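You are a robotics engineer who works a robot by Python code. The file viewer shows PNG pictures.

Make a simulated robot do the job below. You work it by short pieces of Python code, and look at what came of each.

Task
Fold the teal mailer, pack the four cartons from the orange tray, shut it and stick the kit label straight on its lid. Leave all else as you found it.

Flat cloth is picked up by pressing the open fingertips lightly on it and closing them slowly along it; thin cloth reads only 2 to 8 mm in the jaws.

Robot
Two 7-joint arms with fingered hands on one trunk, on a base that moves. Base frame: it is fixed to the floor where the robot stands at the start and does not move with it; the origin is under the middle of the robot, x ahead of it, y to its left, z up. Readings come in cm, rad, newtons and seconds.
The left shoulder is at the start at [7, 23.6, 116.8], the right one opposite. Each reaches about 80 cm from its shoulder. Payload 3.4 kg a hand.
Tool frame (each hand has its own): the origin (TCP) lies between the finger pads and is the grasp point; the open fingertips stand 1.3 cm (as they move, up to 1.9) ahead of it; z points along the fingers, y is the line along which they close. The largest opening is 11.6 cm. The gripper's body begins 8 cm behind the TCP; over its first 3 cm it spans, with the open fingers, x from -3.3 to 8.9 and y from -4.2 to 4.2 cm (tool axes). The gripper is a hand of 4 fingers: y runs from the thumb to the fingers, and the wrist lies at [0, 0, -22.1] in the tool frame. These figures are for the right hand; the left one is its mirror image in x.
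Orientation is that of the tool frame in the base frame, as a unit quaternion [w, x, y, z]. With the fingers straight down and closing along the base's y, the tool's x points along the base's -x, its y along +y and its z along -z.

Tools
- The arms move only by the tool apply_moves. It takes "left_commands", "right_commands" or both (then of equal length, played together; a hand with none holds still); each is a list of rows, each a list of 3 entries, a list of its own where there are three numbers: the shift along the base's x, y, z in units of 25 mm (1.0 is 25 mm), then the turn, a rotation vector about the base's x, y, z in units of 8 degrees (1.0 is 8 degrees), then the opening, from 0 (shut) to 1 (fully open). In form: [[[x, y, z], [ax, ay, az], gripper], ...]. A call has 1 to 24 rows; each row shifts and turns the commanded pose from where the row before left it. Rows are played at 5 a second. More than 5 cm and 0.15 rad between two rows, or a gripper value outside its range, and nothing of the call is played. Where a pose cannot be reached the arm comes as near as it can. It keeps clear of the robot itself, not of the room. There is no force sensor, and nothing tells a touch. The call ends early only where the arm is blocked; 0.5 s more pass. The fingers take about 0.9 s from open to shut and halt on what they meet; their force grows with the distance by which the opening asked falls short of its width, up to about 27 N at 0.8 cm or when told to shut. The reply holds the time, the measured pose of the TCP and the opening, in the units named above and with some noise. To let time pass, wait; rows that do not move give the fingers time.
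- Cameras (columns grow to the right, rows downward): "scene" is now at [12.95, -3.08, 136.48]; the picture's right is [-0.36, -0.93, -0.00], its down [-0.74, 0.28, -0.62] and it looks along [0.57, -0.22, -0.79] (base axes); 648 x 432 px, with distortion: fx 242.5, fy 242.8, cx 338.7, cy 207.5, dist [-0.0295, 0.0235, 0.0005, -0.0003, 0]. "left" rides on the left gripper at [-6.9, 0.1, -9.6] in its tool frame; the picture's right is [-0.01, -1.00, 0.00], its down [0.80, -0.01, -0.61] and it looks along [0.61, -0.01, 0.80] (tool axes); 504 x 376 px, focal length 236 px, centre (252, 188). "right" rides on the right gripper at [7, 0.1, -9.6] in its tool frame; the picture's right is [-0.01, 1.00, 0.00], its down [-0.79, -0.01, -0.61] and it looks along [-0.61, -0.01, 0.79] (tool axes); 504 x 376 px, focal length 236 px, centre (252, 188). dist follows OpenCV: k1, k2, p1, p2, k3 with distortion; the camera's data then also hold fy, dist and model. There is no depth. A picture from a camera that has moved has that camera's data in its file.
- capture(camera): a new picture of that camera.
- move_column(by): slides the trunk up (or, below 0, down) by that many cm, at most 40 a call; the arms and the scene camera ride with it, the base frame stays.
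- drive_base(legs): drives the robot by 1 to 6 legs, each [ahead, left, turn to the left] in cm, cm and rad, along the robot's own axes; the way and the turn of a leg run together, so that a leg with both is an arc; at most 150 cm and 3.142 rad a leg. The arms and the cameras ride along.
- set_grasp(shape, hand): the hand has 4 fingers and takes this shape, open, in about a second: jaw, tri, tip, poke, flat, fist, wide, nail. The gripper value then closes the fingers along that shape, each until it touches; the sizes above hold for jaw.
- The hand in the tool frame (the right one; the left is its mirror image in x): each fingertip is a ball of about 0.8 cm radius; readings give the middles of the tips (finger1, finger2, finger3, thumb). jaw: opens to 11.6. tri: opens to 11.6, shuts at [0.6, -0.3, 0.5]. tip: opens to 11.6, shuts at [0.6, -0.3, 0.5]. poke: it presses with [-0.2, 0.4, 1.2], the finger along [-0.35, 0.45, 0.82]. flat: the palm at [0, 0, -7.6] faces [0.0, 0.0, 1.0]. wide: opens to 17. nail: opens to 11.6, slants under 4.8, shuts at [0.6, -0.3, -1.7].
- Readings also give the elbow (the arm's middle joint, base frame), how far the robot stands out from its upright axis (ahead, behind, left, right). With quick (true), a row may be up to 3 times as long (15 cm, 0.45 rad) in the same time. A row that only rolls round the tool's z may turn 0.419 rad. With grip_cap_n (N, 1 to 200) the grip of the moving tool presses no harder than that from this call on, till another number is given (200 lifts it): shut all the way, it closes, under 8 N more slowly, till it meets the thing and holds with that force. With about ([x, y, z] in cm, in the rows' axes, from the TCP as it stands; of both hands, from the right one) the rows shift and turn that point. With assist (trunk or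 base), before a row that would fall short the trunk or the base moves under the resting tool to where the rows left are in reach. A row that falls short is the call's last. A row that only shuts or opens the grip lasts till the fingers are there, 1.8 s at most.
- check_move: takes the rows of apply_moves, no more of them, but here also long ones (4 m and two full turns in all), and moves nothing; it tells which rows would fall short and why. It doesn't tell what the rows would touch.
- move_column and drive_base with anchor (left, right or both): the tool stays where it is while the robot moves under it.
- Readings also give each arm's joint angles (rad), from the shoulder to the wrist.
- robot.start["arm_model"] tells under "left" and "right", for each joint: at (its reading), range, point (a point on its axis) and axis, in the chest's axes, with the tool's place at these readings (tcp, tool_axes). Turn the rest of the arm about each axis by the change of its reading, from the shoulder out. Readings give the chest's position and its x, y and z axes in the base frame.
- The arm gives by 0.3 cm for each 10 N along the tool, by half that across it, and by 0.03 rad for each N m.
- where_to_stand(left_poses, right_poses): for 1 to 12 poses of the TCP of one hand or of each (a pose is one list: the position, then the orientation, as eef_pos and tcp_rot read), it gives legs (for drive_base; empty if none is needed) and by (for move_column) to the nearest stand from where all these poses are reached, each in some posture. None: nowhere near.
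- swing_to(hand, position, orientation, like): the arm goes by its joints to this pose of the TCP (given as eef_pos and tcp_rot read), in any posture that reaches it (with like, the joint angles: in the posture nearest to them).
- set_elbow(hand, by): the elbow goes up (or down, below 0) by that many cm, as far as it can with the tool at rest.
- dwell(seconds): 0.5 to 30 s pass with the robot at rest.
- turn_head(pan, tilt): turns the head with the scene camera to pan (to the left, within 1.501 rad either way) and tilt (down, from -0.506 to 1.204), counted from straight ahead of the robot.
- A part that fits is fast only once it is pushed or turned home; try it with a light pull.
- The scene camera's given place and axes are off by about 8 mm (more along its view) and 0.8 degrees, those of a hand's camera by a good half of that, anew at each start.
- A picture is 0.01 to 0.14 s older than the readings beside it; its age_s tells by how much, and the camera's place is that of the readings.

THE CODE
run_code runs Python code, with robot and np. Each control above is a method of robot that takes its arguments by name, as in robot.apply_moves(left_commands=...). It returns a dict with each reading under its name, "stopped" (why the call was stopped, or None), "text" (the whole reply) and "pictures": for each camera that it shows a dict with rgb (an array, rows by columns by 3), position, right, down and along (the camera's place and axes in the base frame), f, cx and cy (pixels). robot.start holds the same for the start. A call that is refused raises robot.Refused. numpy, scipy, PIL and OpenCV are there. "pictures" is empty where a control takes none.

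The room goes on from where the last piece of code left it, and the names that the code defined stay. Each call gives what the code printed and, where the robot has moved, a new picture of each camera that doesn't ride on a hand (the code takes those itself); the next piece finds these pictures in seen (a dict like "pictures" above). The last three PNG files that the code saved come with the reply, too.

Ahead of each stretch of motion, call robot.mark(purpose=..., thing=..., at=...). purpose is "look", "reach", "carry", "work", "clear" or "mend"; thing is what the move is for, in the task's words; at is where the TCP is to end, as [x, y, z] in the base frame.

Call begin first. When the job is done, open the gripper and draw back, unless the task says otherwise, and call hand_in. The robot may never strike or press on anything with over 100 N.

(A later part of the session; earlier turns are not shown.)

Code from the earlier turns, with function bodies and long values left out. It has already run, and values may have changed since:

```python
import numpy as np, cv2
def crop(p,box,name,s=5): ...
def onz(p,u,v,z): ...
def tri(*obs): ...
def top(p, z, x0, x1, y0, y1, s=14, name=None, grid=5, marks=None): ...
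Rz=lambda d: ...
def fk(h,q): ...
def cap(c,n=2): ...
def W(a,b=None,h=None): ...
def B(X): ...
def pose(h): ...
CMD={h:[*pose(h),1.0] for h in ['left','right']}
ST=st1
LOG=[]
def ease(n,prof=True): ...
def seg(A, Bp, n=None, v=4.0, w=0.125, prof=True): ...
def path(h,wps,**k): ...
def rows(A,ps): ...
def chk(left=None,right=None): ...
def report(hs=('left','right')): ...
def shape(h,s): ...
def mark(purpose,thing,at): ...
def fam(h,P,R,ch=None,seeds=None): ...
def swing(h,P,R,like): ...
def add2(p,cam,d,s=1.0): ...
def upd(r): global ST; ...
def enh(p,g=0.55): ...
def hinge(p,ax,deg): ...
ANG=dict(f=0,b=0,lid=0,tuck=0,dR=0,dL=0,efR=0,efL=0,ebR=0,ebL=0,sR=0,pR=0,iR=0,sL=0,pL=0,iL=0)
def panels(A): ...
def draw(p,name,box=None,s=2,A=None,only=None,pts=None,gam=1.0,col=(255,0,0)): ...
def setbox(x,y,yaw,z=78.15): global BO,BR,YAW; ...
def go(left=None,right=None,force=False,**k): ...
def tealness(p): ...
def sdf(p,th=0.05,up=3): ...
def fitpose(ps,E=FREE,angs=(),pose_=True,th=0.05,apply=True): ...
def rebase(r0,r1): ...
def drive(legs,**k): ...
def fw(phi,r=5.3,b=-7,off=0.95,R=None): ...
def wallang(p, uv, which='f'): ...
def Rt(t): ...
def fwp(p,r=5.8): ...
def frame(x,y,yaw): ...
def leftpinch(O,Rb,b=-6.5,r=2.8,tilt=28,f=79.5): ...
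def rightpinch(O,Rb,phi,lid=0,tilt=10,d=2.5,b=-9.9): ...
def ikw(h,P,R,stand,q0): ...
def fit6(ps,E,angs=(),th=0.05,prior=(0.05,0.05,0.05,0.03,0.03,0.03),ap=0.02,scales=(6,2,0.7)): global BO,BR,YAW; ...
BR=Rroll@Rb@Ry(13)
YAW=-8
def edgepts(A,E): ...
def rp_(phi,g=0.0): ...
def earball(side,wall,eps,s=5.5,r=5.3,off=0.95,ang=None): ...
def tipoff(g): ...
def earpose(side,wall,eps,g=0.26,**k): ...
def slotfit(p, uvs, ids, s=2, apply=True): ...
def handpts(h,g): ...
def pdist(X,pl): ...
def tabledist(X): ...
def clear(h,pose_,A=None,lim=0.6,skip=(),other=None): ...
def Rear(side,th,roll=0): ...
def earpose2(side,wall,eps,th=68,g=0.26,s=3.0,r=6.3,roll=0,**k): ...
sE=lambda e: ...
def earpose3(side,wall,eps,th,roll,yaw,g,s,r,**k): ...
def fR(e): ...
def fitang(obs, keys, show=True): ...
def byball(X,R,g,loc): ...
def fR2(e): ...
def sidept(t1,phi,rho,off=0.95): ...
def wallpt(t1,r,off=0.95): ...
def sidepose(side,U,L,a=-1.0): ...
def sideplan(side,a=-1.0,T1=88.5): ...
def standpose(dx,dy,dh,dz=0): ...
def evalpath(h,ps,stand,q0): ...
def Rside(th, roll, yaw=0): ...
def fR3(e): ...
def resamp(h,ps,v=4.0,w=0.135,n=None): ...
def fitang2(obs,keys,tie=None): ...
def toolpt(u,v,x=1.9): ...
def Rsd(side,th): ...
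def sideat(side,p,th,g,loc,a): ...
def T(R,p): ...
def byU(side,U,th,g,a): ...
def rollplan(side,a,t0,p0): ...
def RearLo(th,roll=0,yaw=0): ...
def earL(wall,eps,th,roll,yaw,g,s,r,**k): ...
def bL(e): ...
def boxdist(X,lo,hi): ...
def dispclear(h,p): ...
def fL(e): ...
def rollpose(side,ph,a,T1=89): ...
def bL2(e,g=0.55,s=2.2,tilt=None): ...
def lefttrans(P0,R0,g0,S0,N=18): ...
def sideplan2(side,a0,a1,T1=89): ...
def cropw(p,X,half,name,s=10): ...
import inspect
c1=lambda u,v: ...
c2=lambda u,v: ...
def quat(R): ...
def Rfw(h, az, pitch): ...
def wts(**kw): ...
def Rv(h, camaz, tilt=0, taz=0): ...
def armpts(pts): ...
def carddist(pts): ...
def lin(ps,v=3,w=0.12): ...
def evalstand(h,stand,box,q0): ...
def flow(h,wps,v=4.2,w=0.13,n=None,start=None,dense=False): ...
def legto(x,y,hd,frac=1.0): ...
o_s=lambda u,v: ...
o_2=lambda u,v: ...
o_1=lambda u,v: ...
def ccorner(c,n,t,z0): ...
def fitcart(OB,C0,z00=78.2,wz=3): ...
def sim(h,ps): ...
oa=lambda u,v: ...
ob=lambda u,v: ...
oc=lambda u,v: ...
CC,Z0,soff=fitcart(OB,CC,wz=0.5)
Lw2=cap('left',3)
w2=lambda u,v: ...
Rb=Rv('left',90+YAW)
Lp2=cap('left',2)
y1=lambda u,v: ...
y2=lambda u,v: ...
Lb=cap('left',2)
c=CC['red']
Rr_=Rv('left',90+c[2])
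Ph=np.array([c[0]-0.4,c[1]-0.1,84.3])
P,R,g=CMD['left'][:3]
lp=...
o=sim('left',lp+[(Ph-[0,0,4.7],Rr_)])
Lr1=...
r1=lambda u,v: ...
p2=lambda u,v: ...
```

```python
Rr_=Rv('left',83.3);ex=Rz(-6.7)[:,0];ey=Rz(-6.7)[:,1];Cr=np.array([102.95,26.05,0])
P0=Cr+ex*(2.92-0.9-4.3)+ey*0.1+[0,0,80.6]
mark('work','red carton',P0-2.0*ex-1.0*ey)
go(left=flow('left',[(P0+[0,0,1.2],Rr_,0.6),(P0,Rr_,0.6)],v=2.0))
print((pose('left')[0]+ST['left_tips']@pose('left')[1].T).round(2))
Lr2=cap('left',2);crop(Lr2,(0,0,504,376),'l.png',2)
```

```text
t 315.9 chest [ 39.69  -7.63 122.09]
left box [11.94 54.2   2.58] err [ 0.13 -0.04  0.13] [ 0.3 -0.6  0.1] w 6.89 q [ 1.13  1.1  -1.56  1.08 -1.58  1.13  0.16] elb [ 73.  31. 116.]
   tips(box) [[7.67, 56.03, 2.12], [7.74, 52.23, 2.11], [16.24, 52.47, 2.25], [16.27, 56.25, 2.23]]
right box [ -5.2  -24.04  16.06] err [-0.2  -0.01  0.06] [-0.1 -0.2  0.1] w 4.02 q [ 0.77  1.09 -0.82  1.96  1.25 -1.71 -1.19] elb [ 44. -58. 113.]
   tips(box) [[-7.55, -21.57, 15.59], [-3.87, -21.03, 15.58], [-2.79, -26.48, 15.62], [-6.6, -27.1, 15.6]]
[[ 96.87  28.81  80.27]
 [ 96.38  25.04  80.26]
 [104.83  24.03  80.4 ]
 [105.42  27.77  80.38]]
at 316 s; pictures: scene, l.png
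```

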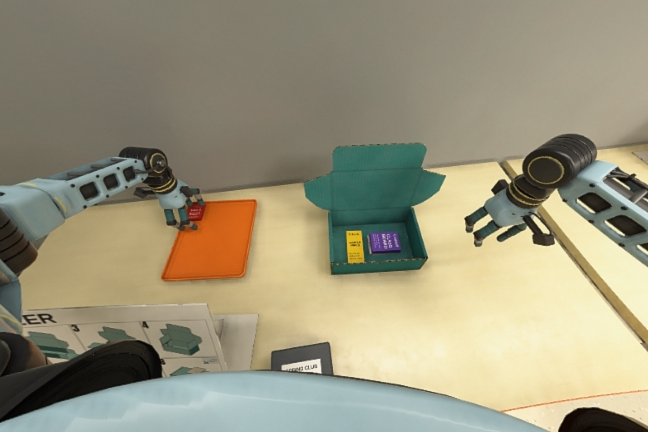

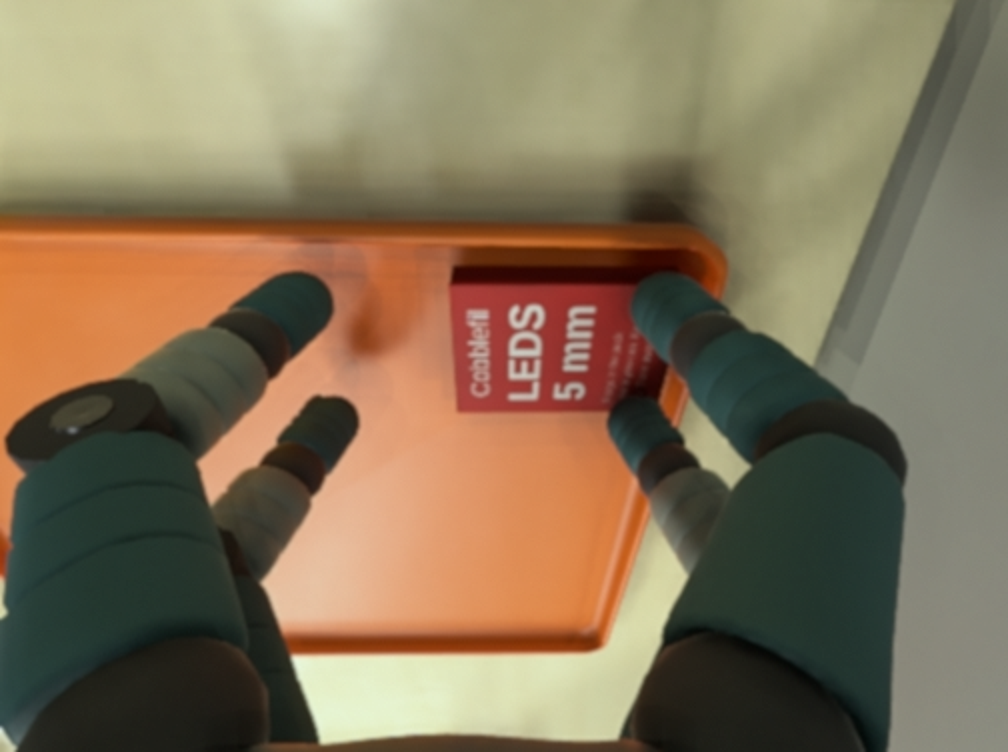

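```python
P1=P0-2.3*ex-1.3*ey+[0,0,-0.03]
go(left=flow('left',[(P1,Rr_,0.6)],n=5))
print((pose('left')[0]+ST['left_tips']@pose('left')[1].T).round(2))
Lr3=cap('left',3);crop(Lr3,(0,0,504,376),'l.png',2);top(Lr3,79.55,94,108,18,32,s=64,name='a.png',grid=1)
```

```text
t 317.5 chest [ 39.68  -7.68 122.07]
left box [ 9.55 52.72  2.65] err [-0.01 -0.13  0.23] [ 0.2 -0.9  0.1] w 6.28 q [ 1.11  1.19 -1.57  1.26 -1.62  1.1   0.27] elb [ 71.  33. 116.]
   tips(box) [[5.62, 54.54, 2.13], [5.71, 50.74, 2.07], [13.66, 50.99, 2.27], [13.46, 54.77, 2.29]]
right box [ -5.24 -24.05  15.99] err [-0.25 -0.01 -0.01] [-0.1 -0.2  0.2] w 4.02 q [ 0.77  1.09 -0.81  1.96  1.25 -1.71 -1.19] elb [ 44. -58. 113.]
   tips(box) [[-7.6, -21.59, 15.52], [-3.92, -21.04, 15.51], [-2.82, -26.49, 15.55], [-6.63, -27.12, 15.53]]
[[ 94.63  27.64  80.28]
 [ 94.16  23.87  80.22]
 [102.06  22.94  80.42]
 [102.42  26.72  80.44]]
at 318 s; pictures: scene, l.png, a.png
```

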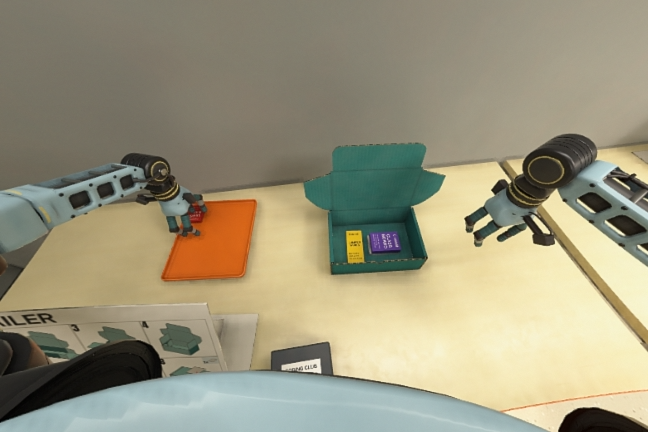

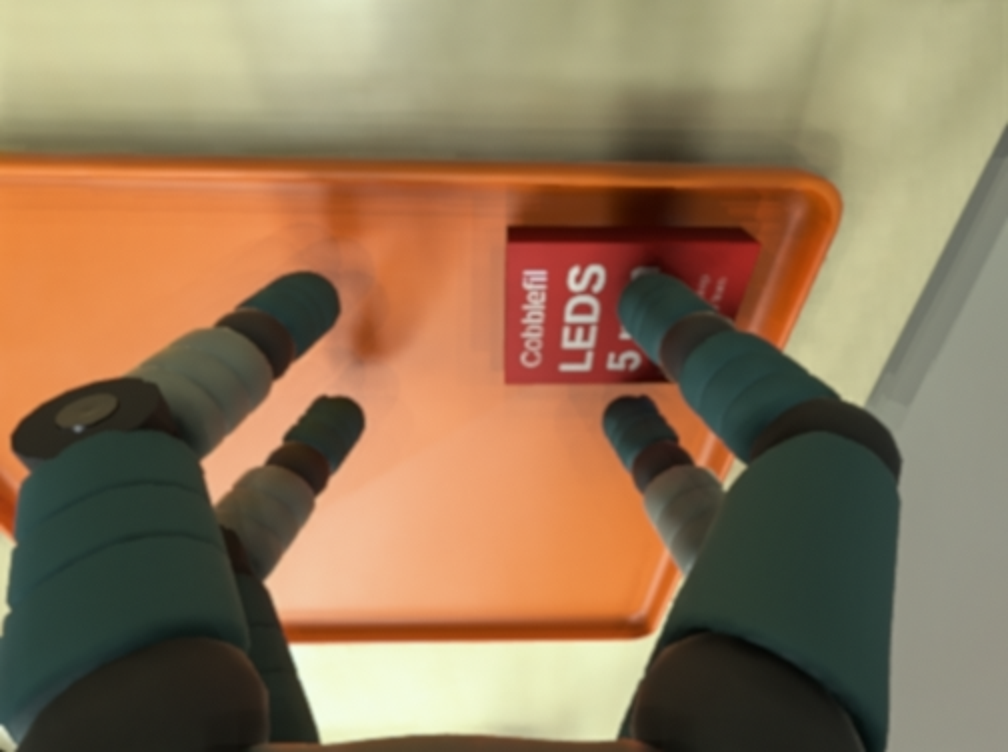

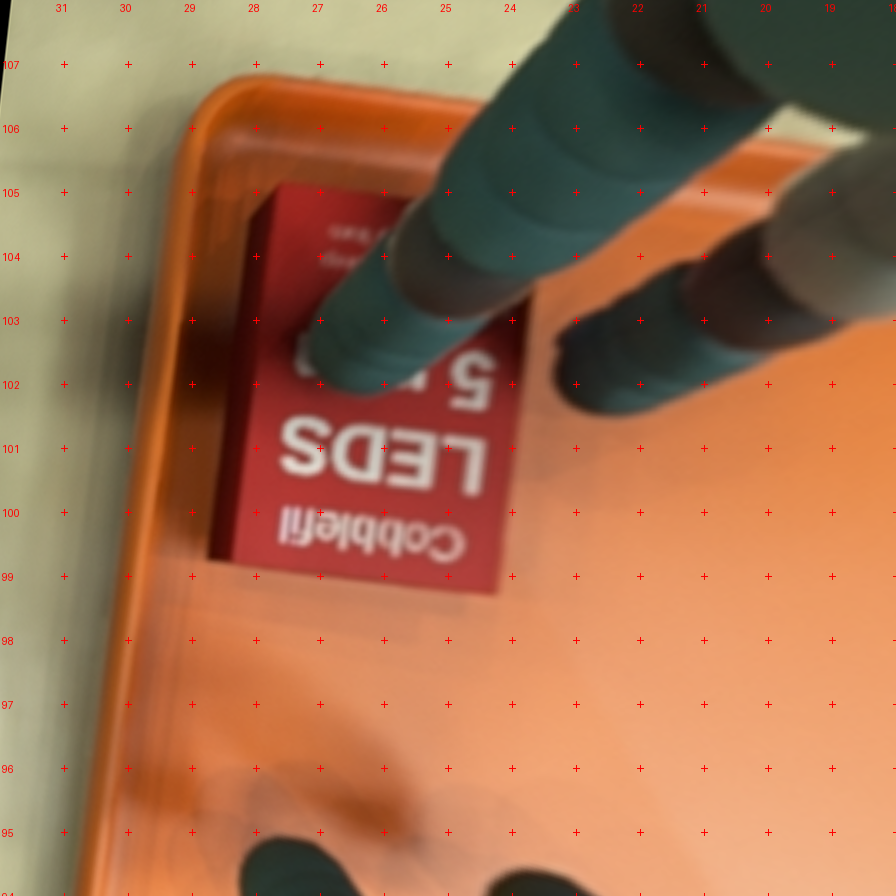

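```python
Rr_=Rv('left',83.0);ex=Rz(-7)[:,0];ey=Rz(-7)[:,1];Cr=np.array([101.9,25.93+0.08,0])
pt=lambda s,z:Cr+ex*s+[0,0,z]
P,R,g=CMD['left'][:3]
mark('reach','red carton',pt(-1.4,79.7))
go(left=[(P+[0.2,0.1,0.7],Rr_,0.62),(pt(-1.8,81.5),Rr_,0.62),(pt(-0.75,81.3),Rr_,0.62),(pt(-0.72,80.8),Rr_,0.62),(pt(-0.8,80.4),Rr_,0.62),(pt(-1.1,80.05),Rr_,0.62),(pt(-1.45,79.75),Rr_,0.62)])
print((pose('left')[0]+ST['left_tips']@pose('left')[1].T).round(2))
Lr4=cap('left',3);crop(Lr4,(0,0,504,376),'l.png',2);top(Lr4,79.55,94,108,18,32,s=64,name='a.png',grid=1)
```

```text
t 319.6 chest [ 39.85  -7.57 122.02]
left box [11.85 53.86  1.61] err [ 0.23 -0.13  0.01] [ 0.1 -0.  -0. ] w 7.35 q [ 1.1   1.08 -1.55  1.06 -1.58  1.12  0.15] elb [ 73.  31. 115.]
   tips(box) [[7.52, 55.67, 1.09], [7.49, 51.89, 1.08], [16.44, 52.08, 1.08], [16.19, 55.91, 1.05]]
right box [ -5.02 -24.02  16.04] err [-0.02 -0.01  0.04] [-0.1 -0.1  0.1] w 4.02 q [ 0.77  1.09 -0.81  1.96  1.25 -1.71 -1.19] elb [ 43. -58. 113.]
   tips(box) [[-7.37, -21.55, 15.58], [-3.69, -21.0, 15.55], [-2.6, -26.46, 15.6], [-6.41, -27.08, 15.58]]
[[ 96.67  28.47  79.24]
 [ 96.09  24.74  79.23]
 [104.97  23.62  79.23]
 [105.28  27.44  79.2 ]]
at 320 s; pictures: scene, l.png, a.png
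```

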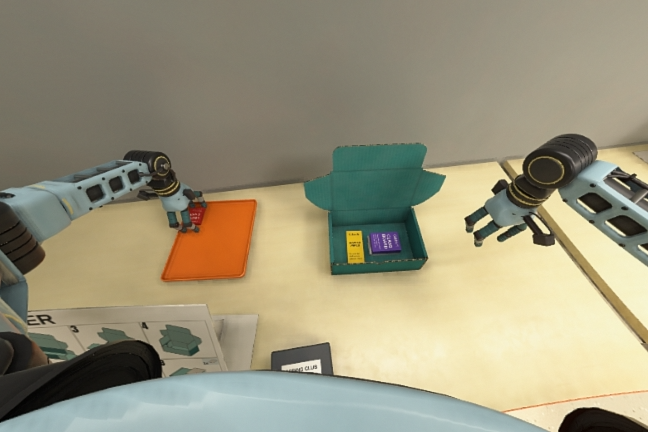

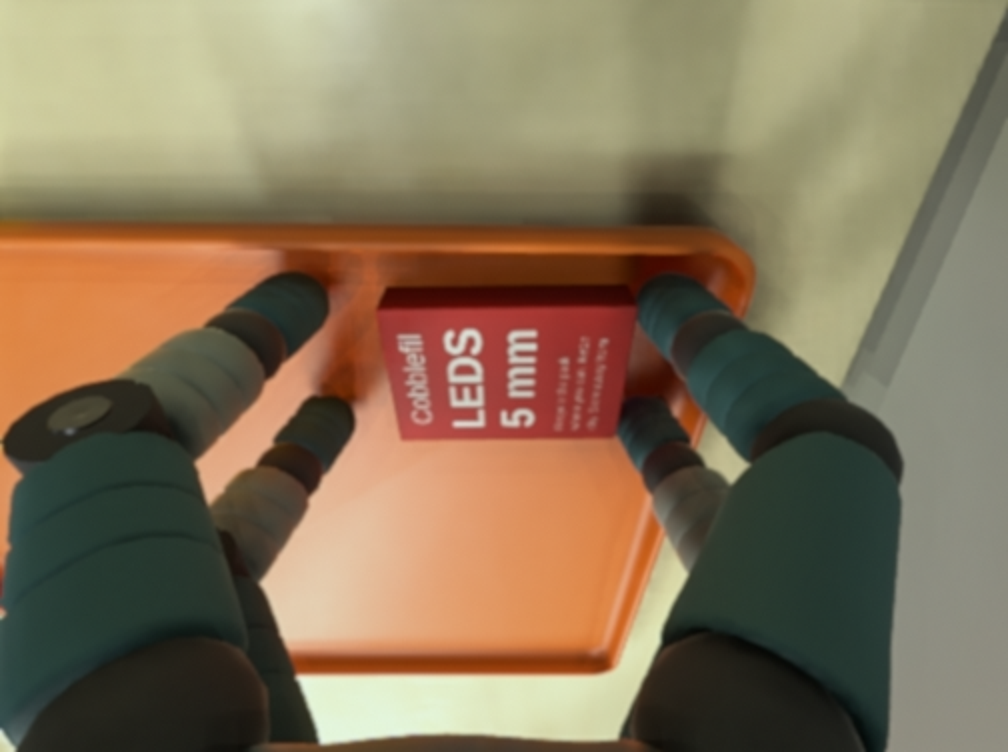

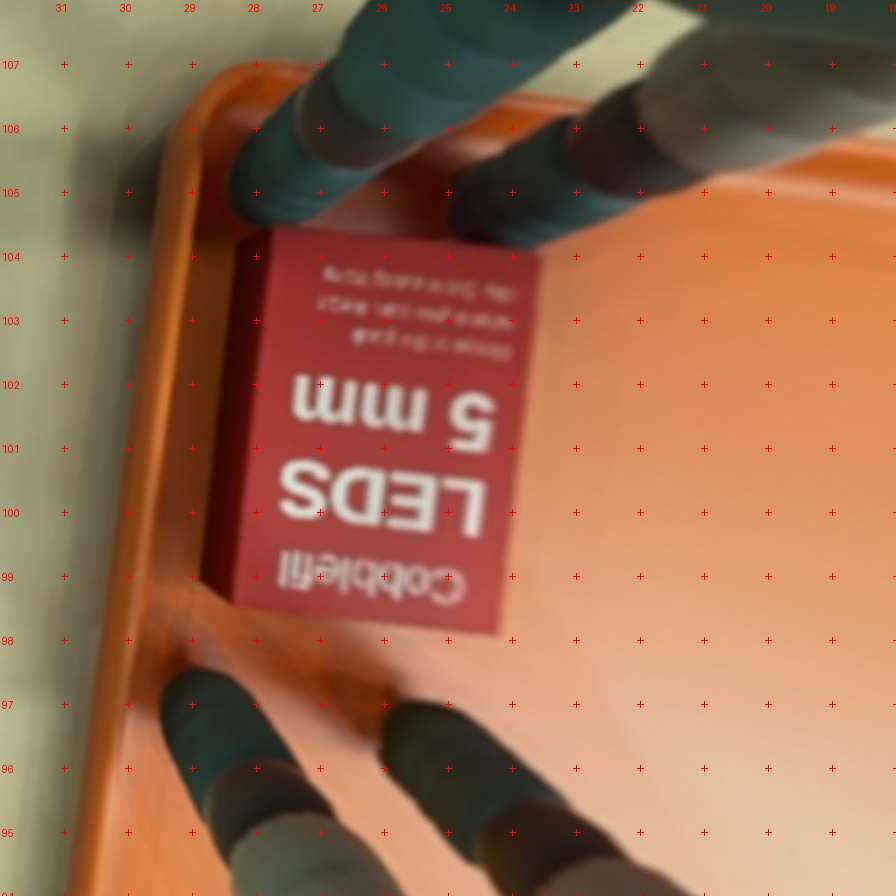

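```python
P,R,g=CMD['left'][:3];P=P+ex*0.2
go(left=[(P,R,0.55),(P,R,0.3)],rep=False)
print((pose('left')[0]+ST['left_tips']@pose('left')[1].T).round(2));zg=pose('left')[0][2]
Pb=W(np.array([0.1,4.9,2.7]));mark('carry','red carton',Pb)
go(left=[(P+[0,0,0.7],R,0.3),(P+[-0.2,-0.1,2.2],R,0.3),(P+[-0.6,-0.4,3.4],R,0.3)])
Lr5=cap('left',2);crop(Lr5,(0,0,504,376),'l.png',2);print(zg)
```

```text
[[ 97.4   28.35  79.32]
 [ 97.11  24.59  79.4 ]
 [104.04  23.8   79.26]
 [104.38  27.51  79.36]]
t 321.8 chest [ 39.87  -7.57 122.07]
left box [11.52 53.34  4.84] err [ 0.23 -0.18 -0.16] [ 0.4 -0.1 -0.1] w 5.33 q [ 1.16  1.16 -1.53  1.2  -1.61  1.19  0.22] elb [ 72.  32. 117.]
   tips(box) [[7.86, 55.13, 4.43], [8.17, 51.31, 4.35], [15.07, 51.53, 4.38], [14.85, 55.31, 4.44]]
right box [ -4.98 -23.97  16.04] err [0.02 0.02 0.04] [-0.1 -0.1  0.1] w 4.02 q [ 0.77  1.09 -0.81  1.96  1.25 -1.71 -1.19] elb [ 43. -58. 113.]
   tips(box) [[-7.33, -21.51, 15.58], [-3.65, -20.96, 15.56], [-2.57, -26.41, 15.6], [-6.37, -27.04, 15.59]]
79.78413963979293
at 322 s; pictures: scene, l.png
```

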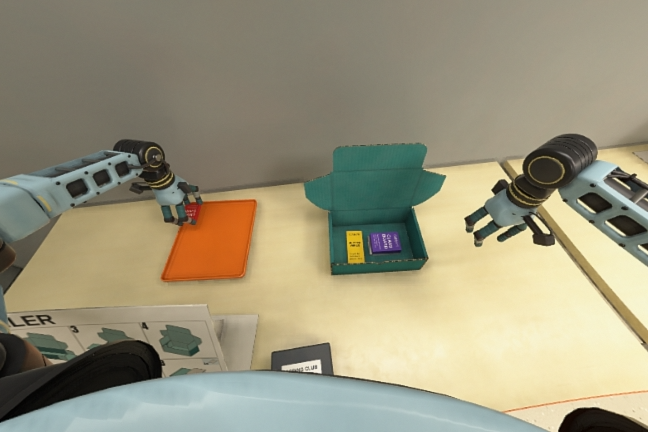

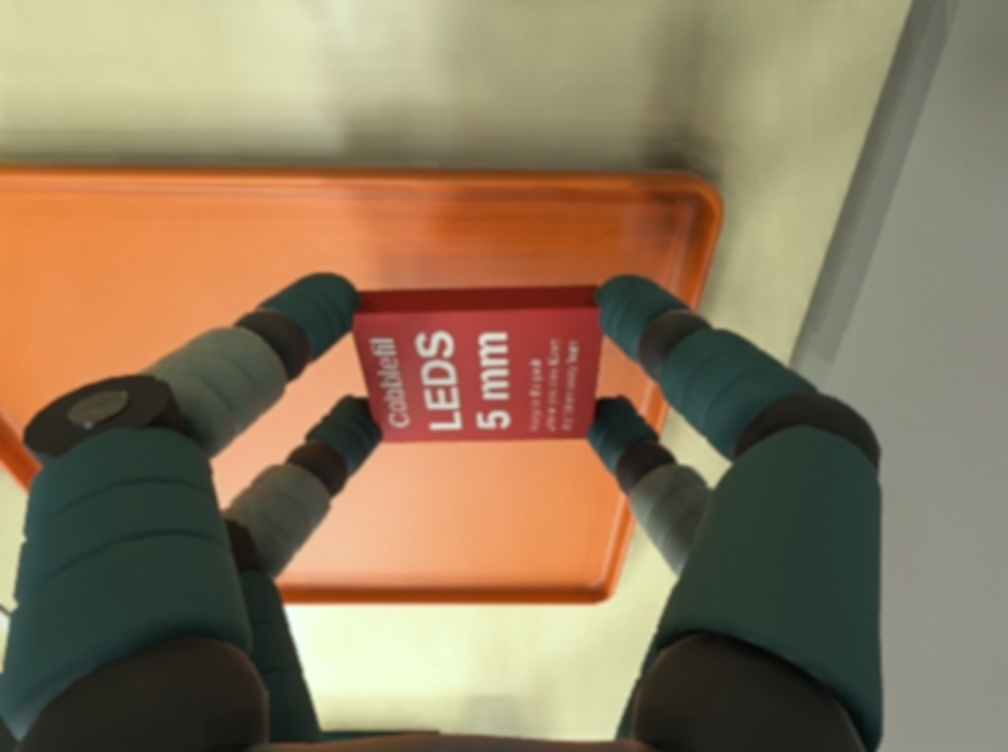

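```python
Pb=W(np.array([0.05,4.95,2.72]))
lp=flow('left',[(W(np.array([4,36,11])),Rb,0.3),(W(np.array([0,18,12.8])),Rb,0.3),(W(np.array([0,6.3,10.8])),Rb,0.3),(Pb+[0,0,4],Rb,0.3),(Pb+[0,0,0.9],Rb,0.3)],v=4.2)
o=sim('left',lp);print(len(lp),min(carddist(x[3]) for x in o),max(x[1] for x in o),[clear('left',(p[0],p[1],0.5),lim=0.8) for p in lp])
if min(carddist(x[3]) for x in o)>9:
    go(left=lp+[(Pb+[0,0,0.25],Rb,0.3),(Pb,Rb,0.3),(Pb,Rb,0.64)])
    Lb=cap('left',2);crop(Lb,(0,0,504,376),'l.png',2)
```

```text
15 11.394437342179453 0.00017177084878197801 [[], [], [], [], [], [], [], [], [], [], [], [], [], [], []]
t 327.3 chest [ 39.89  -7.74 121.8 ]
left box [0.12 4.8  2.58] err [ 0.05 -0.15 -0.14] [-0.1  0.   0.2] w 7.44 q [ 1.17  0.22 -1.66  1.4  -1.94  1.33  1.4 ] elb [ 79.   9. 111.]
   tips(box) [[-4.38, 6.63, 2.07], [-4.51, 2.83, 2.05], [4.72, 2.94, 2.12], [4.62, 6.74, 2.07]]
right box [ -4.97 -24.11  15.97] err [ 0.02 -0.12 -0.03] [-0.  -0.2  0.1] w 4.02 q [ 0.78  1.09 -0.81  1.96  1.26 -1.72 -1.19] elb [ 43. -58. 113.]
   tips(box) [[-7.32, -21.65, 15.51], [-3.64, -21.1, 15.49], [-2.55, -26.55, 15.53], [-6.36, -27.18, 15.5]]
at 327 s; pictures: scene, l.png
```

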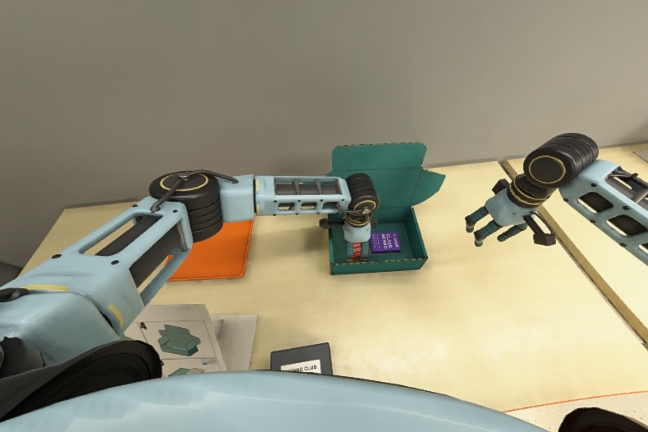

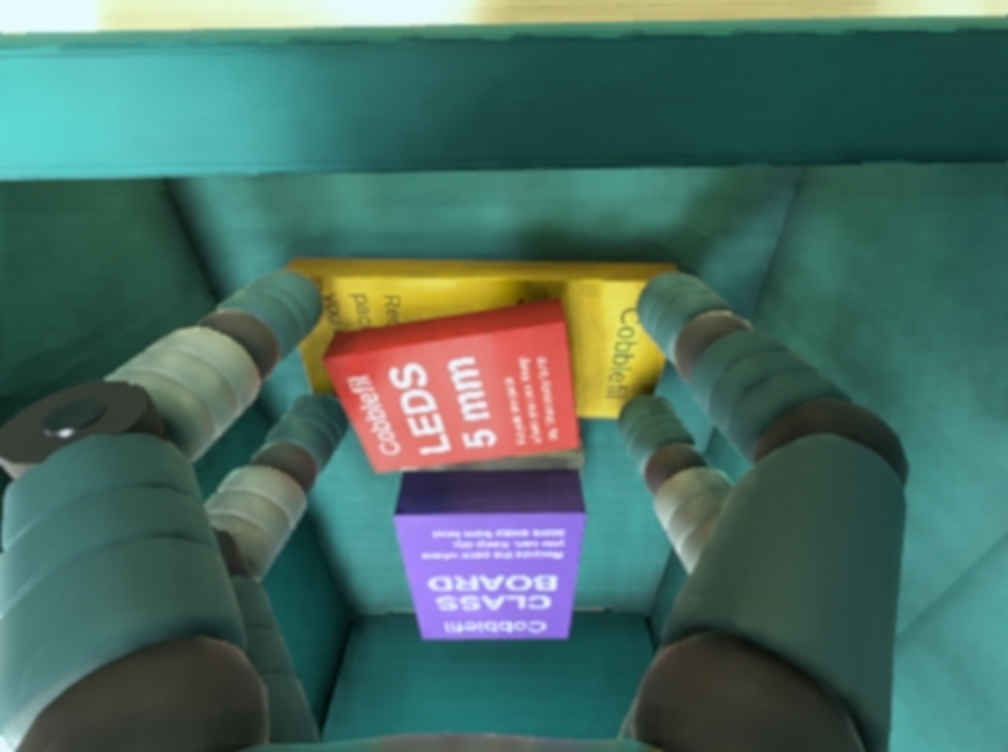

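```python
def lidframe(psi,A=None,bw=None):
    # hinge point and (s,w) axes of the lid in box coords; psi = tilt from vertical toward the front
    bw=ANG['b'] if bw is None else bw
    H=np.array([7.7+7.9*np.cos(np.radians(bw)),0,-0.1+7.9*np.sin(np.radians(bw))])
    c,s=np.cos(np.radians(psi)),np.sin(np.radians(psi))
    return H,np.array([-s,0,c]),np.array([-c,0,-s])
def dustpose(h,psi,th,g,s0=10.6,w0=4.0,thh=None,bw=None,back=0):
    sg=1 if h=='left' else -1;H,es,ew=lidframe(psi,bw=bw);eb=np.array([0,sg,0.])
    d=lambda t:eb*np.cos(np.radians(t))+ew*np.sin(np.radians(t))
    tip=H+eb*11.1+es*(s0+back)+d(th)*w0;z=-es;c=d(th if thh is None else thh);x=c if h=='right' else -c
    R=np.c_[x,np.cross(z,x),z]
    return (W(tip-z*0.4),BR@R,g)
def dustpath(h):
    ps=[dustpose(h,-4,0,0.3,back=4),dustpose(h,-4,0,0)]
    ps+=[dustpose(h,-4,t,0) for t in np.linspace(0,96,9)[1:]]+[dustpose(h,p,96,0) for p in np.linspace(-4,53,8)[1:]]+[dustpose(h,53,96,0.2,back=k) for k in (3,6)]
    return ps
def stand_for(D,z,db=0,dh=0):
    X=W(np.array([-D,db,0]));return [X[0],X[1],z,np.radians(YAW+dh)]
def ev(h,ps,st,q0):
    q=np.array(q0,float);Q=[];E=[];C=[];EL=[]
    for p in ps:
        q,e,a,pts=ikw(h,p[0],p[1],st,q);Q.append(q);E.append(e+a/5);C.append(carddist(pts));EL.append(pts[3])
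    return np.array(Q),np.array(E),np.array(C),np.array(EL)
np.set_printoptions(linewidth=200,suppress=True)
for D,z in [(47,126),(50,126),(47,132),(50,122)]:
    st=stand_for(D,z)
    for h,q0 in [('left',[1.4,0.6,-1.6,1.3,-1.7,1.5,1.0]),('left',[1.4,0.6,-1.6,1.3,1.4,-1.5,-2.1]),('right',[1.4,0.6,-1.6,1.3,1.4,-1.5,-2.1])]:
        Q,E,C,EL=ev(h,dustpath(h),st,q0)
        print(D,z,h,'E',E.max().round(2),'card',C.min().round(1),'dq',np.abs(np.diff(Q,axis=0)).max().round(2),Q[1].round(1),Q[9].round(1),Q[16].round(1),EL[16].round(0))
```

```text
47 126 left E 4.43 card 4.5 dq 0.34 [ 1.4  0.4 -1.6  1.1 -1.6  1.5  0.7] [ 1.4  0.4 -1.5  1.3 -1.7  1.5  2.6] [ 0.8  0.8 -1.4  2.1 -2.9  1.3  3. ] [ 62.  19. 111.]
47 126 left E 0.0 card 4.8 dq 0.28 [ 1.4  0.4 -1.5  1.1  1.5 -1.5 -2.5] [ 1.4  0.4 -1.5  1.3  1.5 -1.6 -0.6] [ 1.   0.7 -1.9  2.1 -0.1 -1.4  0.4] [ 66.  16. 114.]
47 126 right E 0.0 card 41.0 dq 0.28 [ 1.4  0.4 -1.5  1.1  1.5 -1.5 -2.5] [ 1.4  0.4 -1.5  1.3  1.5 -1.6 -0.6] [ 1.   0.7 -1.9  2.1 -0.1 -1.4  0.4] [ 54. -61. 114.]
50 126 left E 3.87 card 4.7 dq 0.32 [ 1.4  0.3 -1.5  0.8 -1.6  1.5  0.6] [ 1.4  0.3 -1.5  1.1 -1.7  1.5  2.5] [ 0.8  0.8 -1.4  2.  -2.9  1.3  3. ] [ 60.  18. 111.]
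50 126 left E 0.0 card 4.9 dq 0.3 [ 1.4  0.3 -1.5  0.8  1.5 -1.5 -2.6] [ 1.4  0.3 -1.5  1.1  1.5 -1.6 -0.7] [ 1.   0.7 -1.9  2.  -0.1 -1.4  0.3] [ 63.  16. 114.]
50 126 right E 0.0 card 41.0 dq 0.3 [ 1.4  0.3 -1.5  0.8  1.5 -1.5 -2.6] [ 1.4  0.3 -1.5  1.1  1.5 -1.6 -0.7] [ 1.   0.7 -1.9  2.  -0.1 -1.3  0.3] [ 52. -60. 114.]
47 132 left E 5.38 card 7.7 dq 0.34 [ 1.3  0.4 -1.6  1.  -1.7  1.4  0.7] [ 1.3  0.4 -1.6  1.2 -1.7  1.5  2.5] [ 0.7  0.7 -1.5  2.  -2.9  1.2  3. ] [ 62.  18. 116.]
47 132 left E 0.0 card 6.5 dq 0.27 [ 1.3  0.4 -1.6  1.   1.5 -1.4 -2.5] [ 1.3  0.4 -1.5  1.2  1.4 -1.5 -0.6] [ 0.9  0.6 -1.9  1.9 -0.2 -1.3  0.4] [ 64.  15. 116.]
47 132 right E 0.0 card 41.0 dq 0.27 [ 1.3  0.4 -1.6  1.   1.5 -1.4 -2.5] [ 1.3  0.4 -1.5  1.2  1.4 -1.5 -0.6] [ 0.9  0.6 -1.9  1.9 -0.2 -1.3  0.4] [ 53. -60. 117.]
50 122 left E 3.13 card 2.4 dq 0.32 [ 1.5  0.3 -1.5  0.9 -1.6  1.6  0.6] [ 1.5  0.3 -1.5  1.1 -1.6  1.6  2.5] [ 0.8  0.8 -1.4  2.1 -2.9  1.4  3. ] [ 61.  19. 108.]
50 122 left E 0.0 card 3.7 dq 0.3 [ 1.5  0.3 -1.5  0.9  1.5 -1.6 -2.6] [ 1.5  0.3 -1.5  1.1  1.5 -1.6 -0.7] [ 1.1  0.7 -1.9  2.2  0.  -1.4  0.3] [ 64.  17. 112.]
50 122 right E 0.0 card 41.0 dq 0.3 [ 1.5  0.3 -1.5  0.9  1.5 -1.6 -2.6] [ 1.5  0.4 -1.5  1.1  1.5 -1.6 -0.7] [ 1.1  0.7 -1.8  2.2  0.  -1.4  0.3] [ 52. -61. 112.]
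at 327 s; pictures: none, as the robot has not moved
```

```python
res=[]
rng=np.random.default_rng(0)
psL=dustpath('left');psR=dustpath('right')
for D in (44,48,52):
  for z in (124,132,140):
    for db in (-16,-8,0,8):
      for dh in (-15,0,15):
        st=stand_for(D,z,db,dh)
        Qr,Er,_,_=ev('right',psR,st,[1.4,0.6,-1.6,1.3,1.4,-1.5,-2.1])
        if Er.max()>0.05: continue
        for nm,q0 in [('n',[1.4,0.6,-1.6,1.3,-1.7,1.5,1.0]),('nhi',[2.0,0.6,-2.2,1.3,-1.2,1.3,1.0]),('f',[1.4,0.6,-1.6,1.3,1.4,-1.5,-2.1]),('fhi',[2.0,0.6,-2.2,1.3,1.9,-1.3,-2.1])]:
            Q,E,C,EL=ev('left',psL,st,q0)
            res.append((nm,D,z,db,dh,round(E.max(),2),round(C.min(),1),Q[16].round(1),Q[:,3].min().round(2),Qr[:,3].min().round(2)))
for nm in ('n','nhi','f','fhi'):
    r=[x for x in res if x[0]==nm];r.sort(key=lambda x:(round(x[5],1),-x[6]))
    for x in r[:7]: print(*x)
```

```text
n 48 124 -16 0 0.53 10.9 [-0.4 -0.4  0.3  2.3 -2.9  1.   1. ] 1.06 0.44
n 44 132 -16 0 0.63 12.9 [-0.5 -0.4  0.3  2.1 -2.7  0.7  0.9] 1.25 0.81
n 44 124 -16 15 0.93 10.6 [-0.4 -0.4  0.1  2.2 -2.9  1.   0.9] 0.85 1.41
n 44 140 -16 0 1.12 17.5 [-0.5 -0.2  0.2  1.8 -2.6  0.4  1. ] 1.05 0.39
n 44 132 -16 15 1.32 13.5 [-0.4 -0.4  0.1  1.9 -2.9  0.7  0.9] 0.7 1.32
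n 44 124 -16 0 2.1 12.3 [-0.5 -0.4  0.3  2.4 -2.9  0.9  1.1] 1.34 0.94
n 52 124 -8 15 2.77 8.6 [ 1.1  0.6 -1.6  1.9 -2.9  1.   3. ] 0.2 1.1
nhi 48 124 -16 0 0.53 10.9 [-0.4 -0.4  0.3  2.3 -2.9  1.   1. ] 1.06 0.44
nhi 44 132 -16 0 0.63 13.1 [-0.5 -0.4  0.3  2.1 -2.7  0.7  0.9] 1.25 0.81
nhi 44 124 -16 15 0.93 10.7 [-0.4 -0.4  0.1  2.2 -2.9  1.   0.9] 0.85 1.41
nhi 44 140 -16 0 1.12 17.5 [-0.5 -0.2  0.2  1.8 -2.6  0.4  1. ] 1.05 0.39
nhi 44 132 -16 15 1.32 14.2 [-0.4 -0.4  0.1  1.9 -2.9  0.7  0.9] 0.7 1.32
nhi 44 124 -16 0 2.1 12.3 [-0.5 -0.4  0.3  2.4 -2.9  0.9  1.1] 1.34 0.94
nhi 48 140 -16 15 2.77 16.8 [-0.2 -0.3  0.1  1.5 -2.8  0.5  0.8] 0.2 0.83
f 44 140 -16 0 0.0 13.3 [ 0.5  1.  -1.6  1.8 -0.7 -0.9  0.6] 1.05 0.39
f 44 132 -16 15 0.0 12.5 [ 0.7  0.9 -1.6  1.9 -0.3 -0.8  0.1] 0.7 1.32
f 44 132 -16 0 0.0 11.3 [ 0.7  1.2 -1.7  2.1 -0.5 -1.   0.5] 1.25 0.81
f 44 124 -16 15 0.0 10.7 [ 0.9  1.1 -1.6  2.2 -0.1 -0.9  0. ] 0.85 1.41
f 44 124 8 -15 0.01 10.6 [ 1.2  0.6 -2.1  2.2  0.  -1.8  0.7] 1.59 0.9
f 48 124 -16 0 0.0 10.5 [ 0.9  1.3 -1.7  2.3 -0.2 -1.   0.3] 1.06 0.44
f 44 140 -8 0 0.0 10.3 [ 0.6  0.8 -1.8  1.8 -0.6 -1.1  0.5] 1.09 0.86
fhi 44 124 8 -15 0.0 18.4 [ 1.8  0.  -2.6  2.2  0.6 -1.6  1.4] 1.59 0.9
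fhi 44 132 8 -15 0.0 17.5 [ 1.4  0.1 -2.6  2.   0.4 -1.6  1.3] 1.5 0.75
fhi 48 124 8 0 0.0 17.3 [ 1.9 -0.2 -2.6  2.   0.6 -1.2  1.2] 0.87 1.1
fhi 44 132 8 0 0.0 16.7 [ 1.5 -0.1 -2.6  1.8  0.4 -1.4  1.2] 1.09 1.29
fhi 48 132 8 0 0.0 16.2 [ 1.5 -0.1 -2.6  1.7  0.4 -1.3  1.1] 0.72 0.99
fhi 44 124 0 0 0.0 15.9 [ 1.7  0.2 -2.6  2.3  0.3 -1.5  1.1] 1.33 1.33
fhi 44 132 0 -15 0.0 15.8 [ 1.3  0.5 -2.6  2.1 -0.  -1.6  1.1] 1.6 0.65
at 327 s; pictures: none, as the robot has not moved
```

```python
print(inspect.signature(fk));r=fk('left',ST['left_q']);print([np.shape(x) for x in r]);print(r[0],pose('left')[0]-ST['chest'])
def fkw(h,q,st):
    r=fk(h,q);Rh=Rz(np.degrees(st[3]));return Rh@r[0]+st[:3],Rh@r[1]
print(fkw('left',ST['left_q'],np.array(standpose(0,0,0)))[0],pose('left')[0])
print([(h,s['left_q'].round(1) if False else s[h+'_q'].round(1)) for h,s,p in LOG if h=='right'][::12])
```

```text
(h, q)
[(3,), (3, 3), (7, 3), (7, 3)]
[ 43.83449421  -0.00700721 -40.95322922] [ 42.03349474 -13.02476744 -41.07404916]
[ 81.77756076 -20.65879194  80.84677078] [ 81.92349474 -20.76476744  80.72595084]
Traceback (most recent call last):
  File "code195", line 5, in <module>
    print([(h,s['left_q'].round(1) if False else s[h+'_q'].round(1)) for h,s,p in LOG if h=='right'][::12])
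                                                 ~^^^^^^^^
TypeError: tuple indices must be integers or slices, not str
at 327 s; pictures: none, as the robot has not moved
```

```python
stC=np.array(stand_for(46,129,-4,0));print(stC)
def solve(h,P,R,st,q0):
    q=np.array(q0,float)
    for i in range(3): q,e,a,pts=ikw(h,P,R,st,q)
    return q,e+a/5,pts
def flipq(q): 
    q=np.array(q,float);q[4]+=np.pi*(1 if q[4]<0 else -1);q[5]*=-1;q[6]+=np.pi*(-1 if q[6]>0 else 1);return q
def jl(h,qa,qb,st,g=0.3):
    Ps=[fkw(h,qa+(qb-qa)*t,st) for t in np.linspace(0,1,21)];A,Bq=Ps[0][0],Ps[-1][0];d=Bq-A
    dev=max(np.linalg.norm(P-A-d*np.clip((P-A)@d/(d@d+1e-9),0,1)) for P,R in Ps)
    cl=min([x[0] for P,R in Ps for x in clear(h,(P,R,g),lim=12)]+[12])
    return round(dev,1),cl,np.array([B(P) for P,R in Ps])[::5].round(0).tolist()
Ph,Rh,_=dustpose('left',-4,0,0.3,back=7);print(B(Ph))
for Xs,pit,Xe,pit2 in [((0,2,14),0,None,0),((0,8,24),0,None,0),((0,8,24),30,None,0),((2,10,28),40,(6,16,30),30),((2,14,30),45,(8,18,32),40),((0,20,22),40,(6,26,26),40)]:
    Ps=W(np.array(Xs,float));Rs=Rv('left',90+YAW,pit,YAW-25)
    qa,ea,_=solve('left',Ps,Rs,stC,[1.4,0.6,-1.7,1.5,-1.7,1.3,1.0])
    Pe,Re=(Ph,Rh) if Xe is None else (W(np.array(Xe,float)),Rv('left',90+YAW,pit2,YAW-25))
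    qb,eb,_=solve('left',Pe,Re,stC,flipq(qa))
    print(Xs,pit,qa.round(1),qb.round(1),round(ea,2),round(eb,2),*jl('left',qa,qb,stC))
```

```text
[ 35.00914057 -22.73727002 129.          -0.14660766]
[ 9.57544338 15.1        25.73179984]
(0, 2, 14) 0 [ 1.3  0.4 -1.7  1.5 -1.8  1.3  1.2] [ 1.5  0.5 -1.6  1.2  1.6 -1.6 -2.5] 0.0 0.0 28.6 -0.86 [[0.0, 2.0, 14.0], [4.0, -13.0, 26.0], [22.0, -7.0, 38.0], [27.0, 10.0, 31.0], [10.0, 15.0, 26.0]]
(0, 8, 24) 0 [ 1.5  0.6 -1.7  1.8 -1.6  1.5  1.1] [ 1.5  0.5 -1.6  1.2  1.6 -1.6 -2.5] 0.0 0.0 30.3 1.11 [[0.0, 8.0, 24.0], [3.0, -9.0, 35.0], [21.0, -5.0, 45.0], [27.0, 11.0, 35.0], [10.0, 15.0, 26.0]]
(0, 8, 24) 30 [ 1.4  1.  -1.6  2.2 -2.2  1.1  1.4] [ 1.4  0.5 -1.5  1.2  1.5 -1.6 -2.5] 0.0 0.0 26.8 1.86 [[-0.0, 8.0, 24.0], [1.0, -6.0, 33.0], [19.0, -1.0, 45.0], [26.0, 14.0, 35.0], [10.0, 15.0, 26.0]]
(2, 10, 28) 40 [ 1.4  1.1 -1.6  2.3 -2.3  1.   1.4] [ 1.5  1.1 -1.5  2.   1.3 -1.1 -2.2] 0.0 0.0 21.4 3.35 [[2.0, 10.0, 28.0], [-4.0, -1.0, 35.0], [5.0, -1.0, 46.0], [14.0, 10.0, 42.0], [6.0, 16.0, 30.0]]
(2, 14, 30) 45 [ 1.4  1.3 -1.6  2.4 -2.3  0.9  1.3] [ 1.5  1.2 -1.5  2.1  1.2 -0.9 -2.2] 0.0 0.0 18.6 5.62 [[2.0, 14.0, 30.0], [-2.0, 4.0, 36.0], [5.0, 5.0, 46.0], [13.0, 14.0, 43.0], [8.0, 18.0, 32.0]]
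(0, 20, 22) 40 [ 1.3  1.4 -1.7  2.3 -2.3  0.7  1.2] [ 1.4  1.4 -1.6  2.   1.3 -0.7 -2.4] 0.0 0.0 14.2 5.5 [[0.0, 20.0, 22.0], [-1.0, 12.0, 27.0], [6.0, 14.0, 35.0], [11.0, 23.0, 33.0], [6.0, 26.0, 26.0]]
at 327 s; pictures: none, as the robot has not moved
```

```python
st0=np.array(standpose(0,0,0))
def torel(P,R,a,b):
    # pose wanted at stand a -> the same pose relative to the robot at stand b
    M=Rz(np.degrees(b[3]-a[3]));return M@(P-a[:3])+b[:3],M@R
Ps=W(np.array([1,23,23.]));Rs=Rv('left',90+YAW,35,YAW-25)
qa,ea,pa=solve('left',Ps,Rs,stC,[1.4,0.6,-1.7,1.5,-1.7,1.3,1.0])
Pe=W(np.array([5,27,27.]));Re=Rv('left',90+YAW,35,YAW-25);qb,eb,pb=solve('left',Pe,Re,stC,flipq(qa))
print(qa.round(1),qb.round(1),jl('left',qa,qb,stC),carddist(pa),carddist(pb))
P1,R1=torel(Ps,Rs,stC,st0);print(B(P1))
P,R,g=CMD['left'][:3]
lp=flow('left',[(P+[0,0,2],R,0.66),(W(np.array([0,6,10.5])),R,0.5),(W(np.array([0.5,17,14])),Rv('left',90+YAW,12,YAW-30),0.35),(P1,R1,0.3)],v=4.5)
o=sim('left',lp);print(len(lp),[float(round(carddist(x[3]),1)) for x in o],max(x[1] for x in o),o[-1][0].round(2),o[-1][3][3].round(1),[clear('left',p,lim=1.2) for p in lp])
```

```text
[ 1.4  1.5 -1.7  2.2 -2.1  0.8  0.9] [ 1.4  1.4 -1.6  2.   1.4 -0.8 -2.5] (np.float64(15.8), 6.33, [[1.0, 23.0, 23.0], [2.0, 14.0, 31.0], [9.0, 17.0, 39.0], [12.0, 26.0, 35.0], [5.0, 27.0, 27.0]]) 17.0810568616353 21.165794553307588
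[ 7.19164334 31.10173549 15.8       ]
9 [12.1, 13.3, 13.9, 14.2, 14.2, 14.2, 14.0, 13.7, 13.4] 0.00016586300382224814 [ 1.26  1.46 -1.58  2.19 -2.06  0.76  0.9 ] [ 66.6  37.  119.9] [[], [], [], [], [], [], [], [], []]
at 327 s; pictures: none, as the robot has not moved
```

```python
mark('clear','red carton',P1)
go(left=lp,grip_cap_n=200)
Spk=cap('scene',4)
mark('reach','teal mailer dust flaps',Ps)
r=robot.move_column(by=float(stC[2]-ST['chest'][2]));upd(r)
for h in CMD: CMD[h][:2]=pose(h)
drive([legto(stC[0],stC[1],stC[3])])
for h in CMD: CMD[h][:2]=pose(h)
Sc=cap('scene',6);crop(Spk,(140,130,460,300),'a.png',4);draw(Sc,'b.png',(270,130,460,300),5)
```

```text
t 330.3 chest [ 39.91  -7.47 121.8 ]
left box [ 7.36 31.07 15.69] err [ 0.16 -0.06 -0.11] [0.1 0.1 0.1] w 3.59 q [ 1.23  1.46 -1.56  2.2  -2.07  0.77  0.91] elb [ 66.  37. 120.]
   tips(box) [[5.77, 32.84, 13.63], [5.06, 29.27, 14.45], [9.2, 29.04, 17.1], [10.05, 32.61, 16.2]]
right box [ -5.15 -24.1   15.93] err [-0.17 -0.08 -0.07] [-0.1 -0.1  0.1] w 4.02 q [ 0.78  1.09 -0.81  1.96  1.26 -1.72 -1.19] elb [ 44. -58. 113.]
   tips(box) [[-7.51, -21.64, 15.47], [-3.83, -21.09, 15.45], [-2.74, -26.55, 15.49], [-6.55, -27.17, 15.47]]
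None [35.12, -22.59, -0.148] []
left box [ 1.51 22.83 22.88] err [-0.04 -0.01 -0.02] [ 0. -0.  0.] w 3.59 q [ 1.27  1.46 -1.6   2.2  -2.08  0.76  0.92] elb [ 55.  25. 127.]
   tips(box) [[-0.33, 24.34, 20.82], [-0.5, 20.71, 21.63], [3.63, 21.1, 24.29], [3.94, 24.76, 23.39]]
right box [ -2.56 -33.44  23.23] err [-0.22 -0.12  0.14] [-0.1 -0.   0.1] w 4.02 q [ 0.77  1.09 -0.81  1.96  1.25 -1.72 -1.19] elb [ 46. -72. 120.]
   tips(box) [[-5.26, -31.36, 22.77], [-1.71, -30.26, 22.74], [0.2, -35.48, 22.79], [-3.47, -36.68, 22.78]]
at 334 s; pictures: scene, a.png, b.png
```

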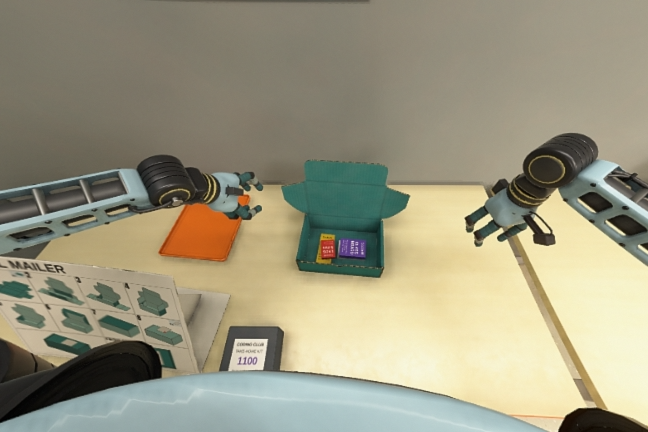

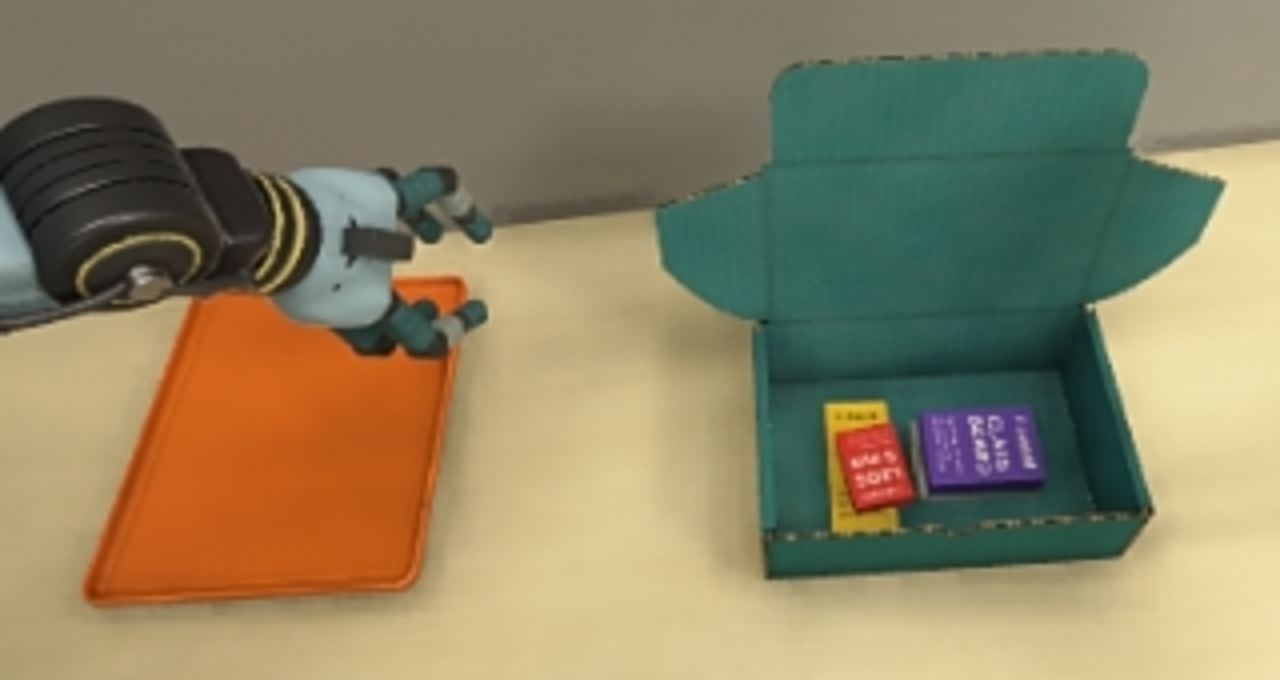

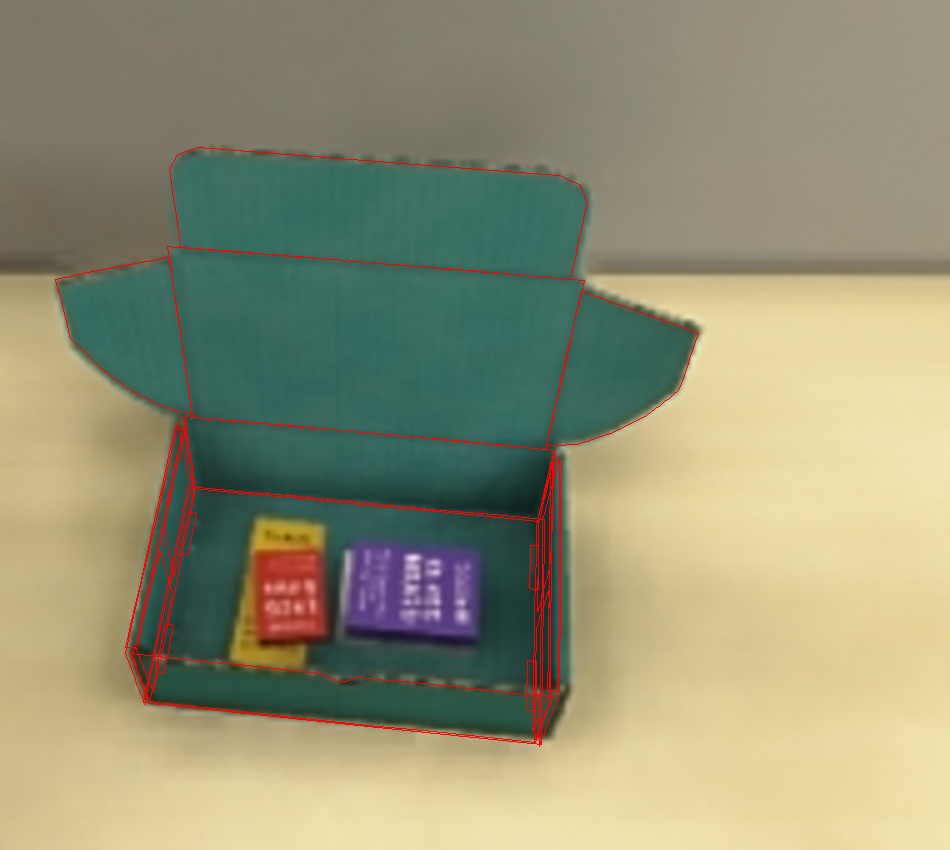

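```python
fitpose([Sc],{'tuck':[1,2,3,4,5],'dL':[3,4,5],'dR':[3,4,5]},('b',),apply=False)
crop(Sc,(285,200,395,290),'a.png',10);Rc=cap('right',3);Lc=cap('left',3);draw(Rc,'r.png',None,2);draw(Lc,'l.png',None,2)
```

```text
fit [ 80.81 -25.69  -7.39  84.72  -0.4 ] inliers 1.0
at 334 s; pictures: a.png, r.png, l.png
```

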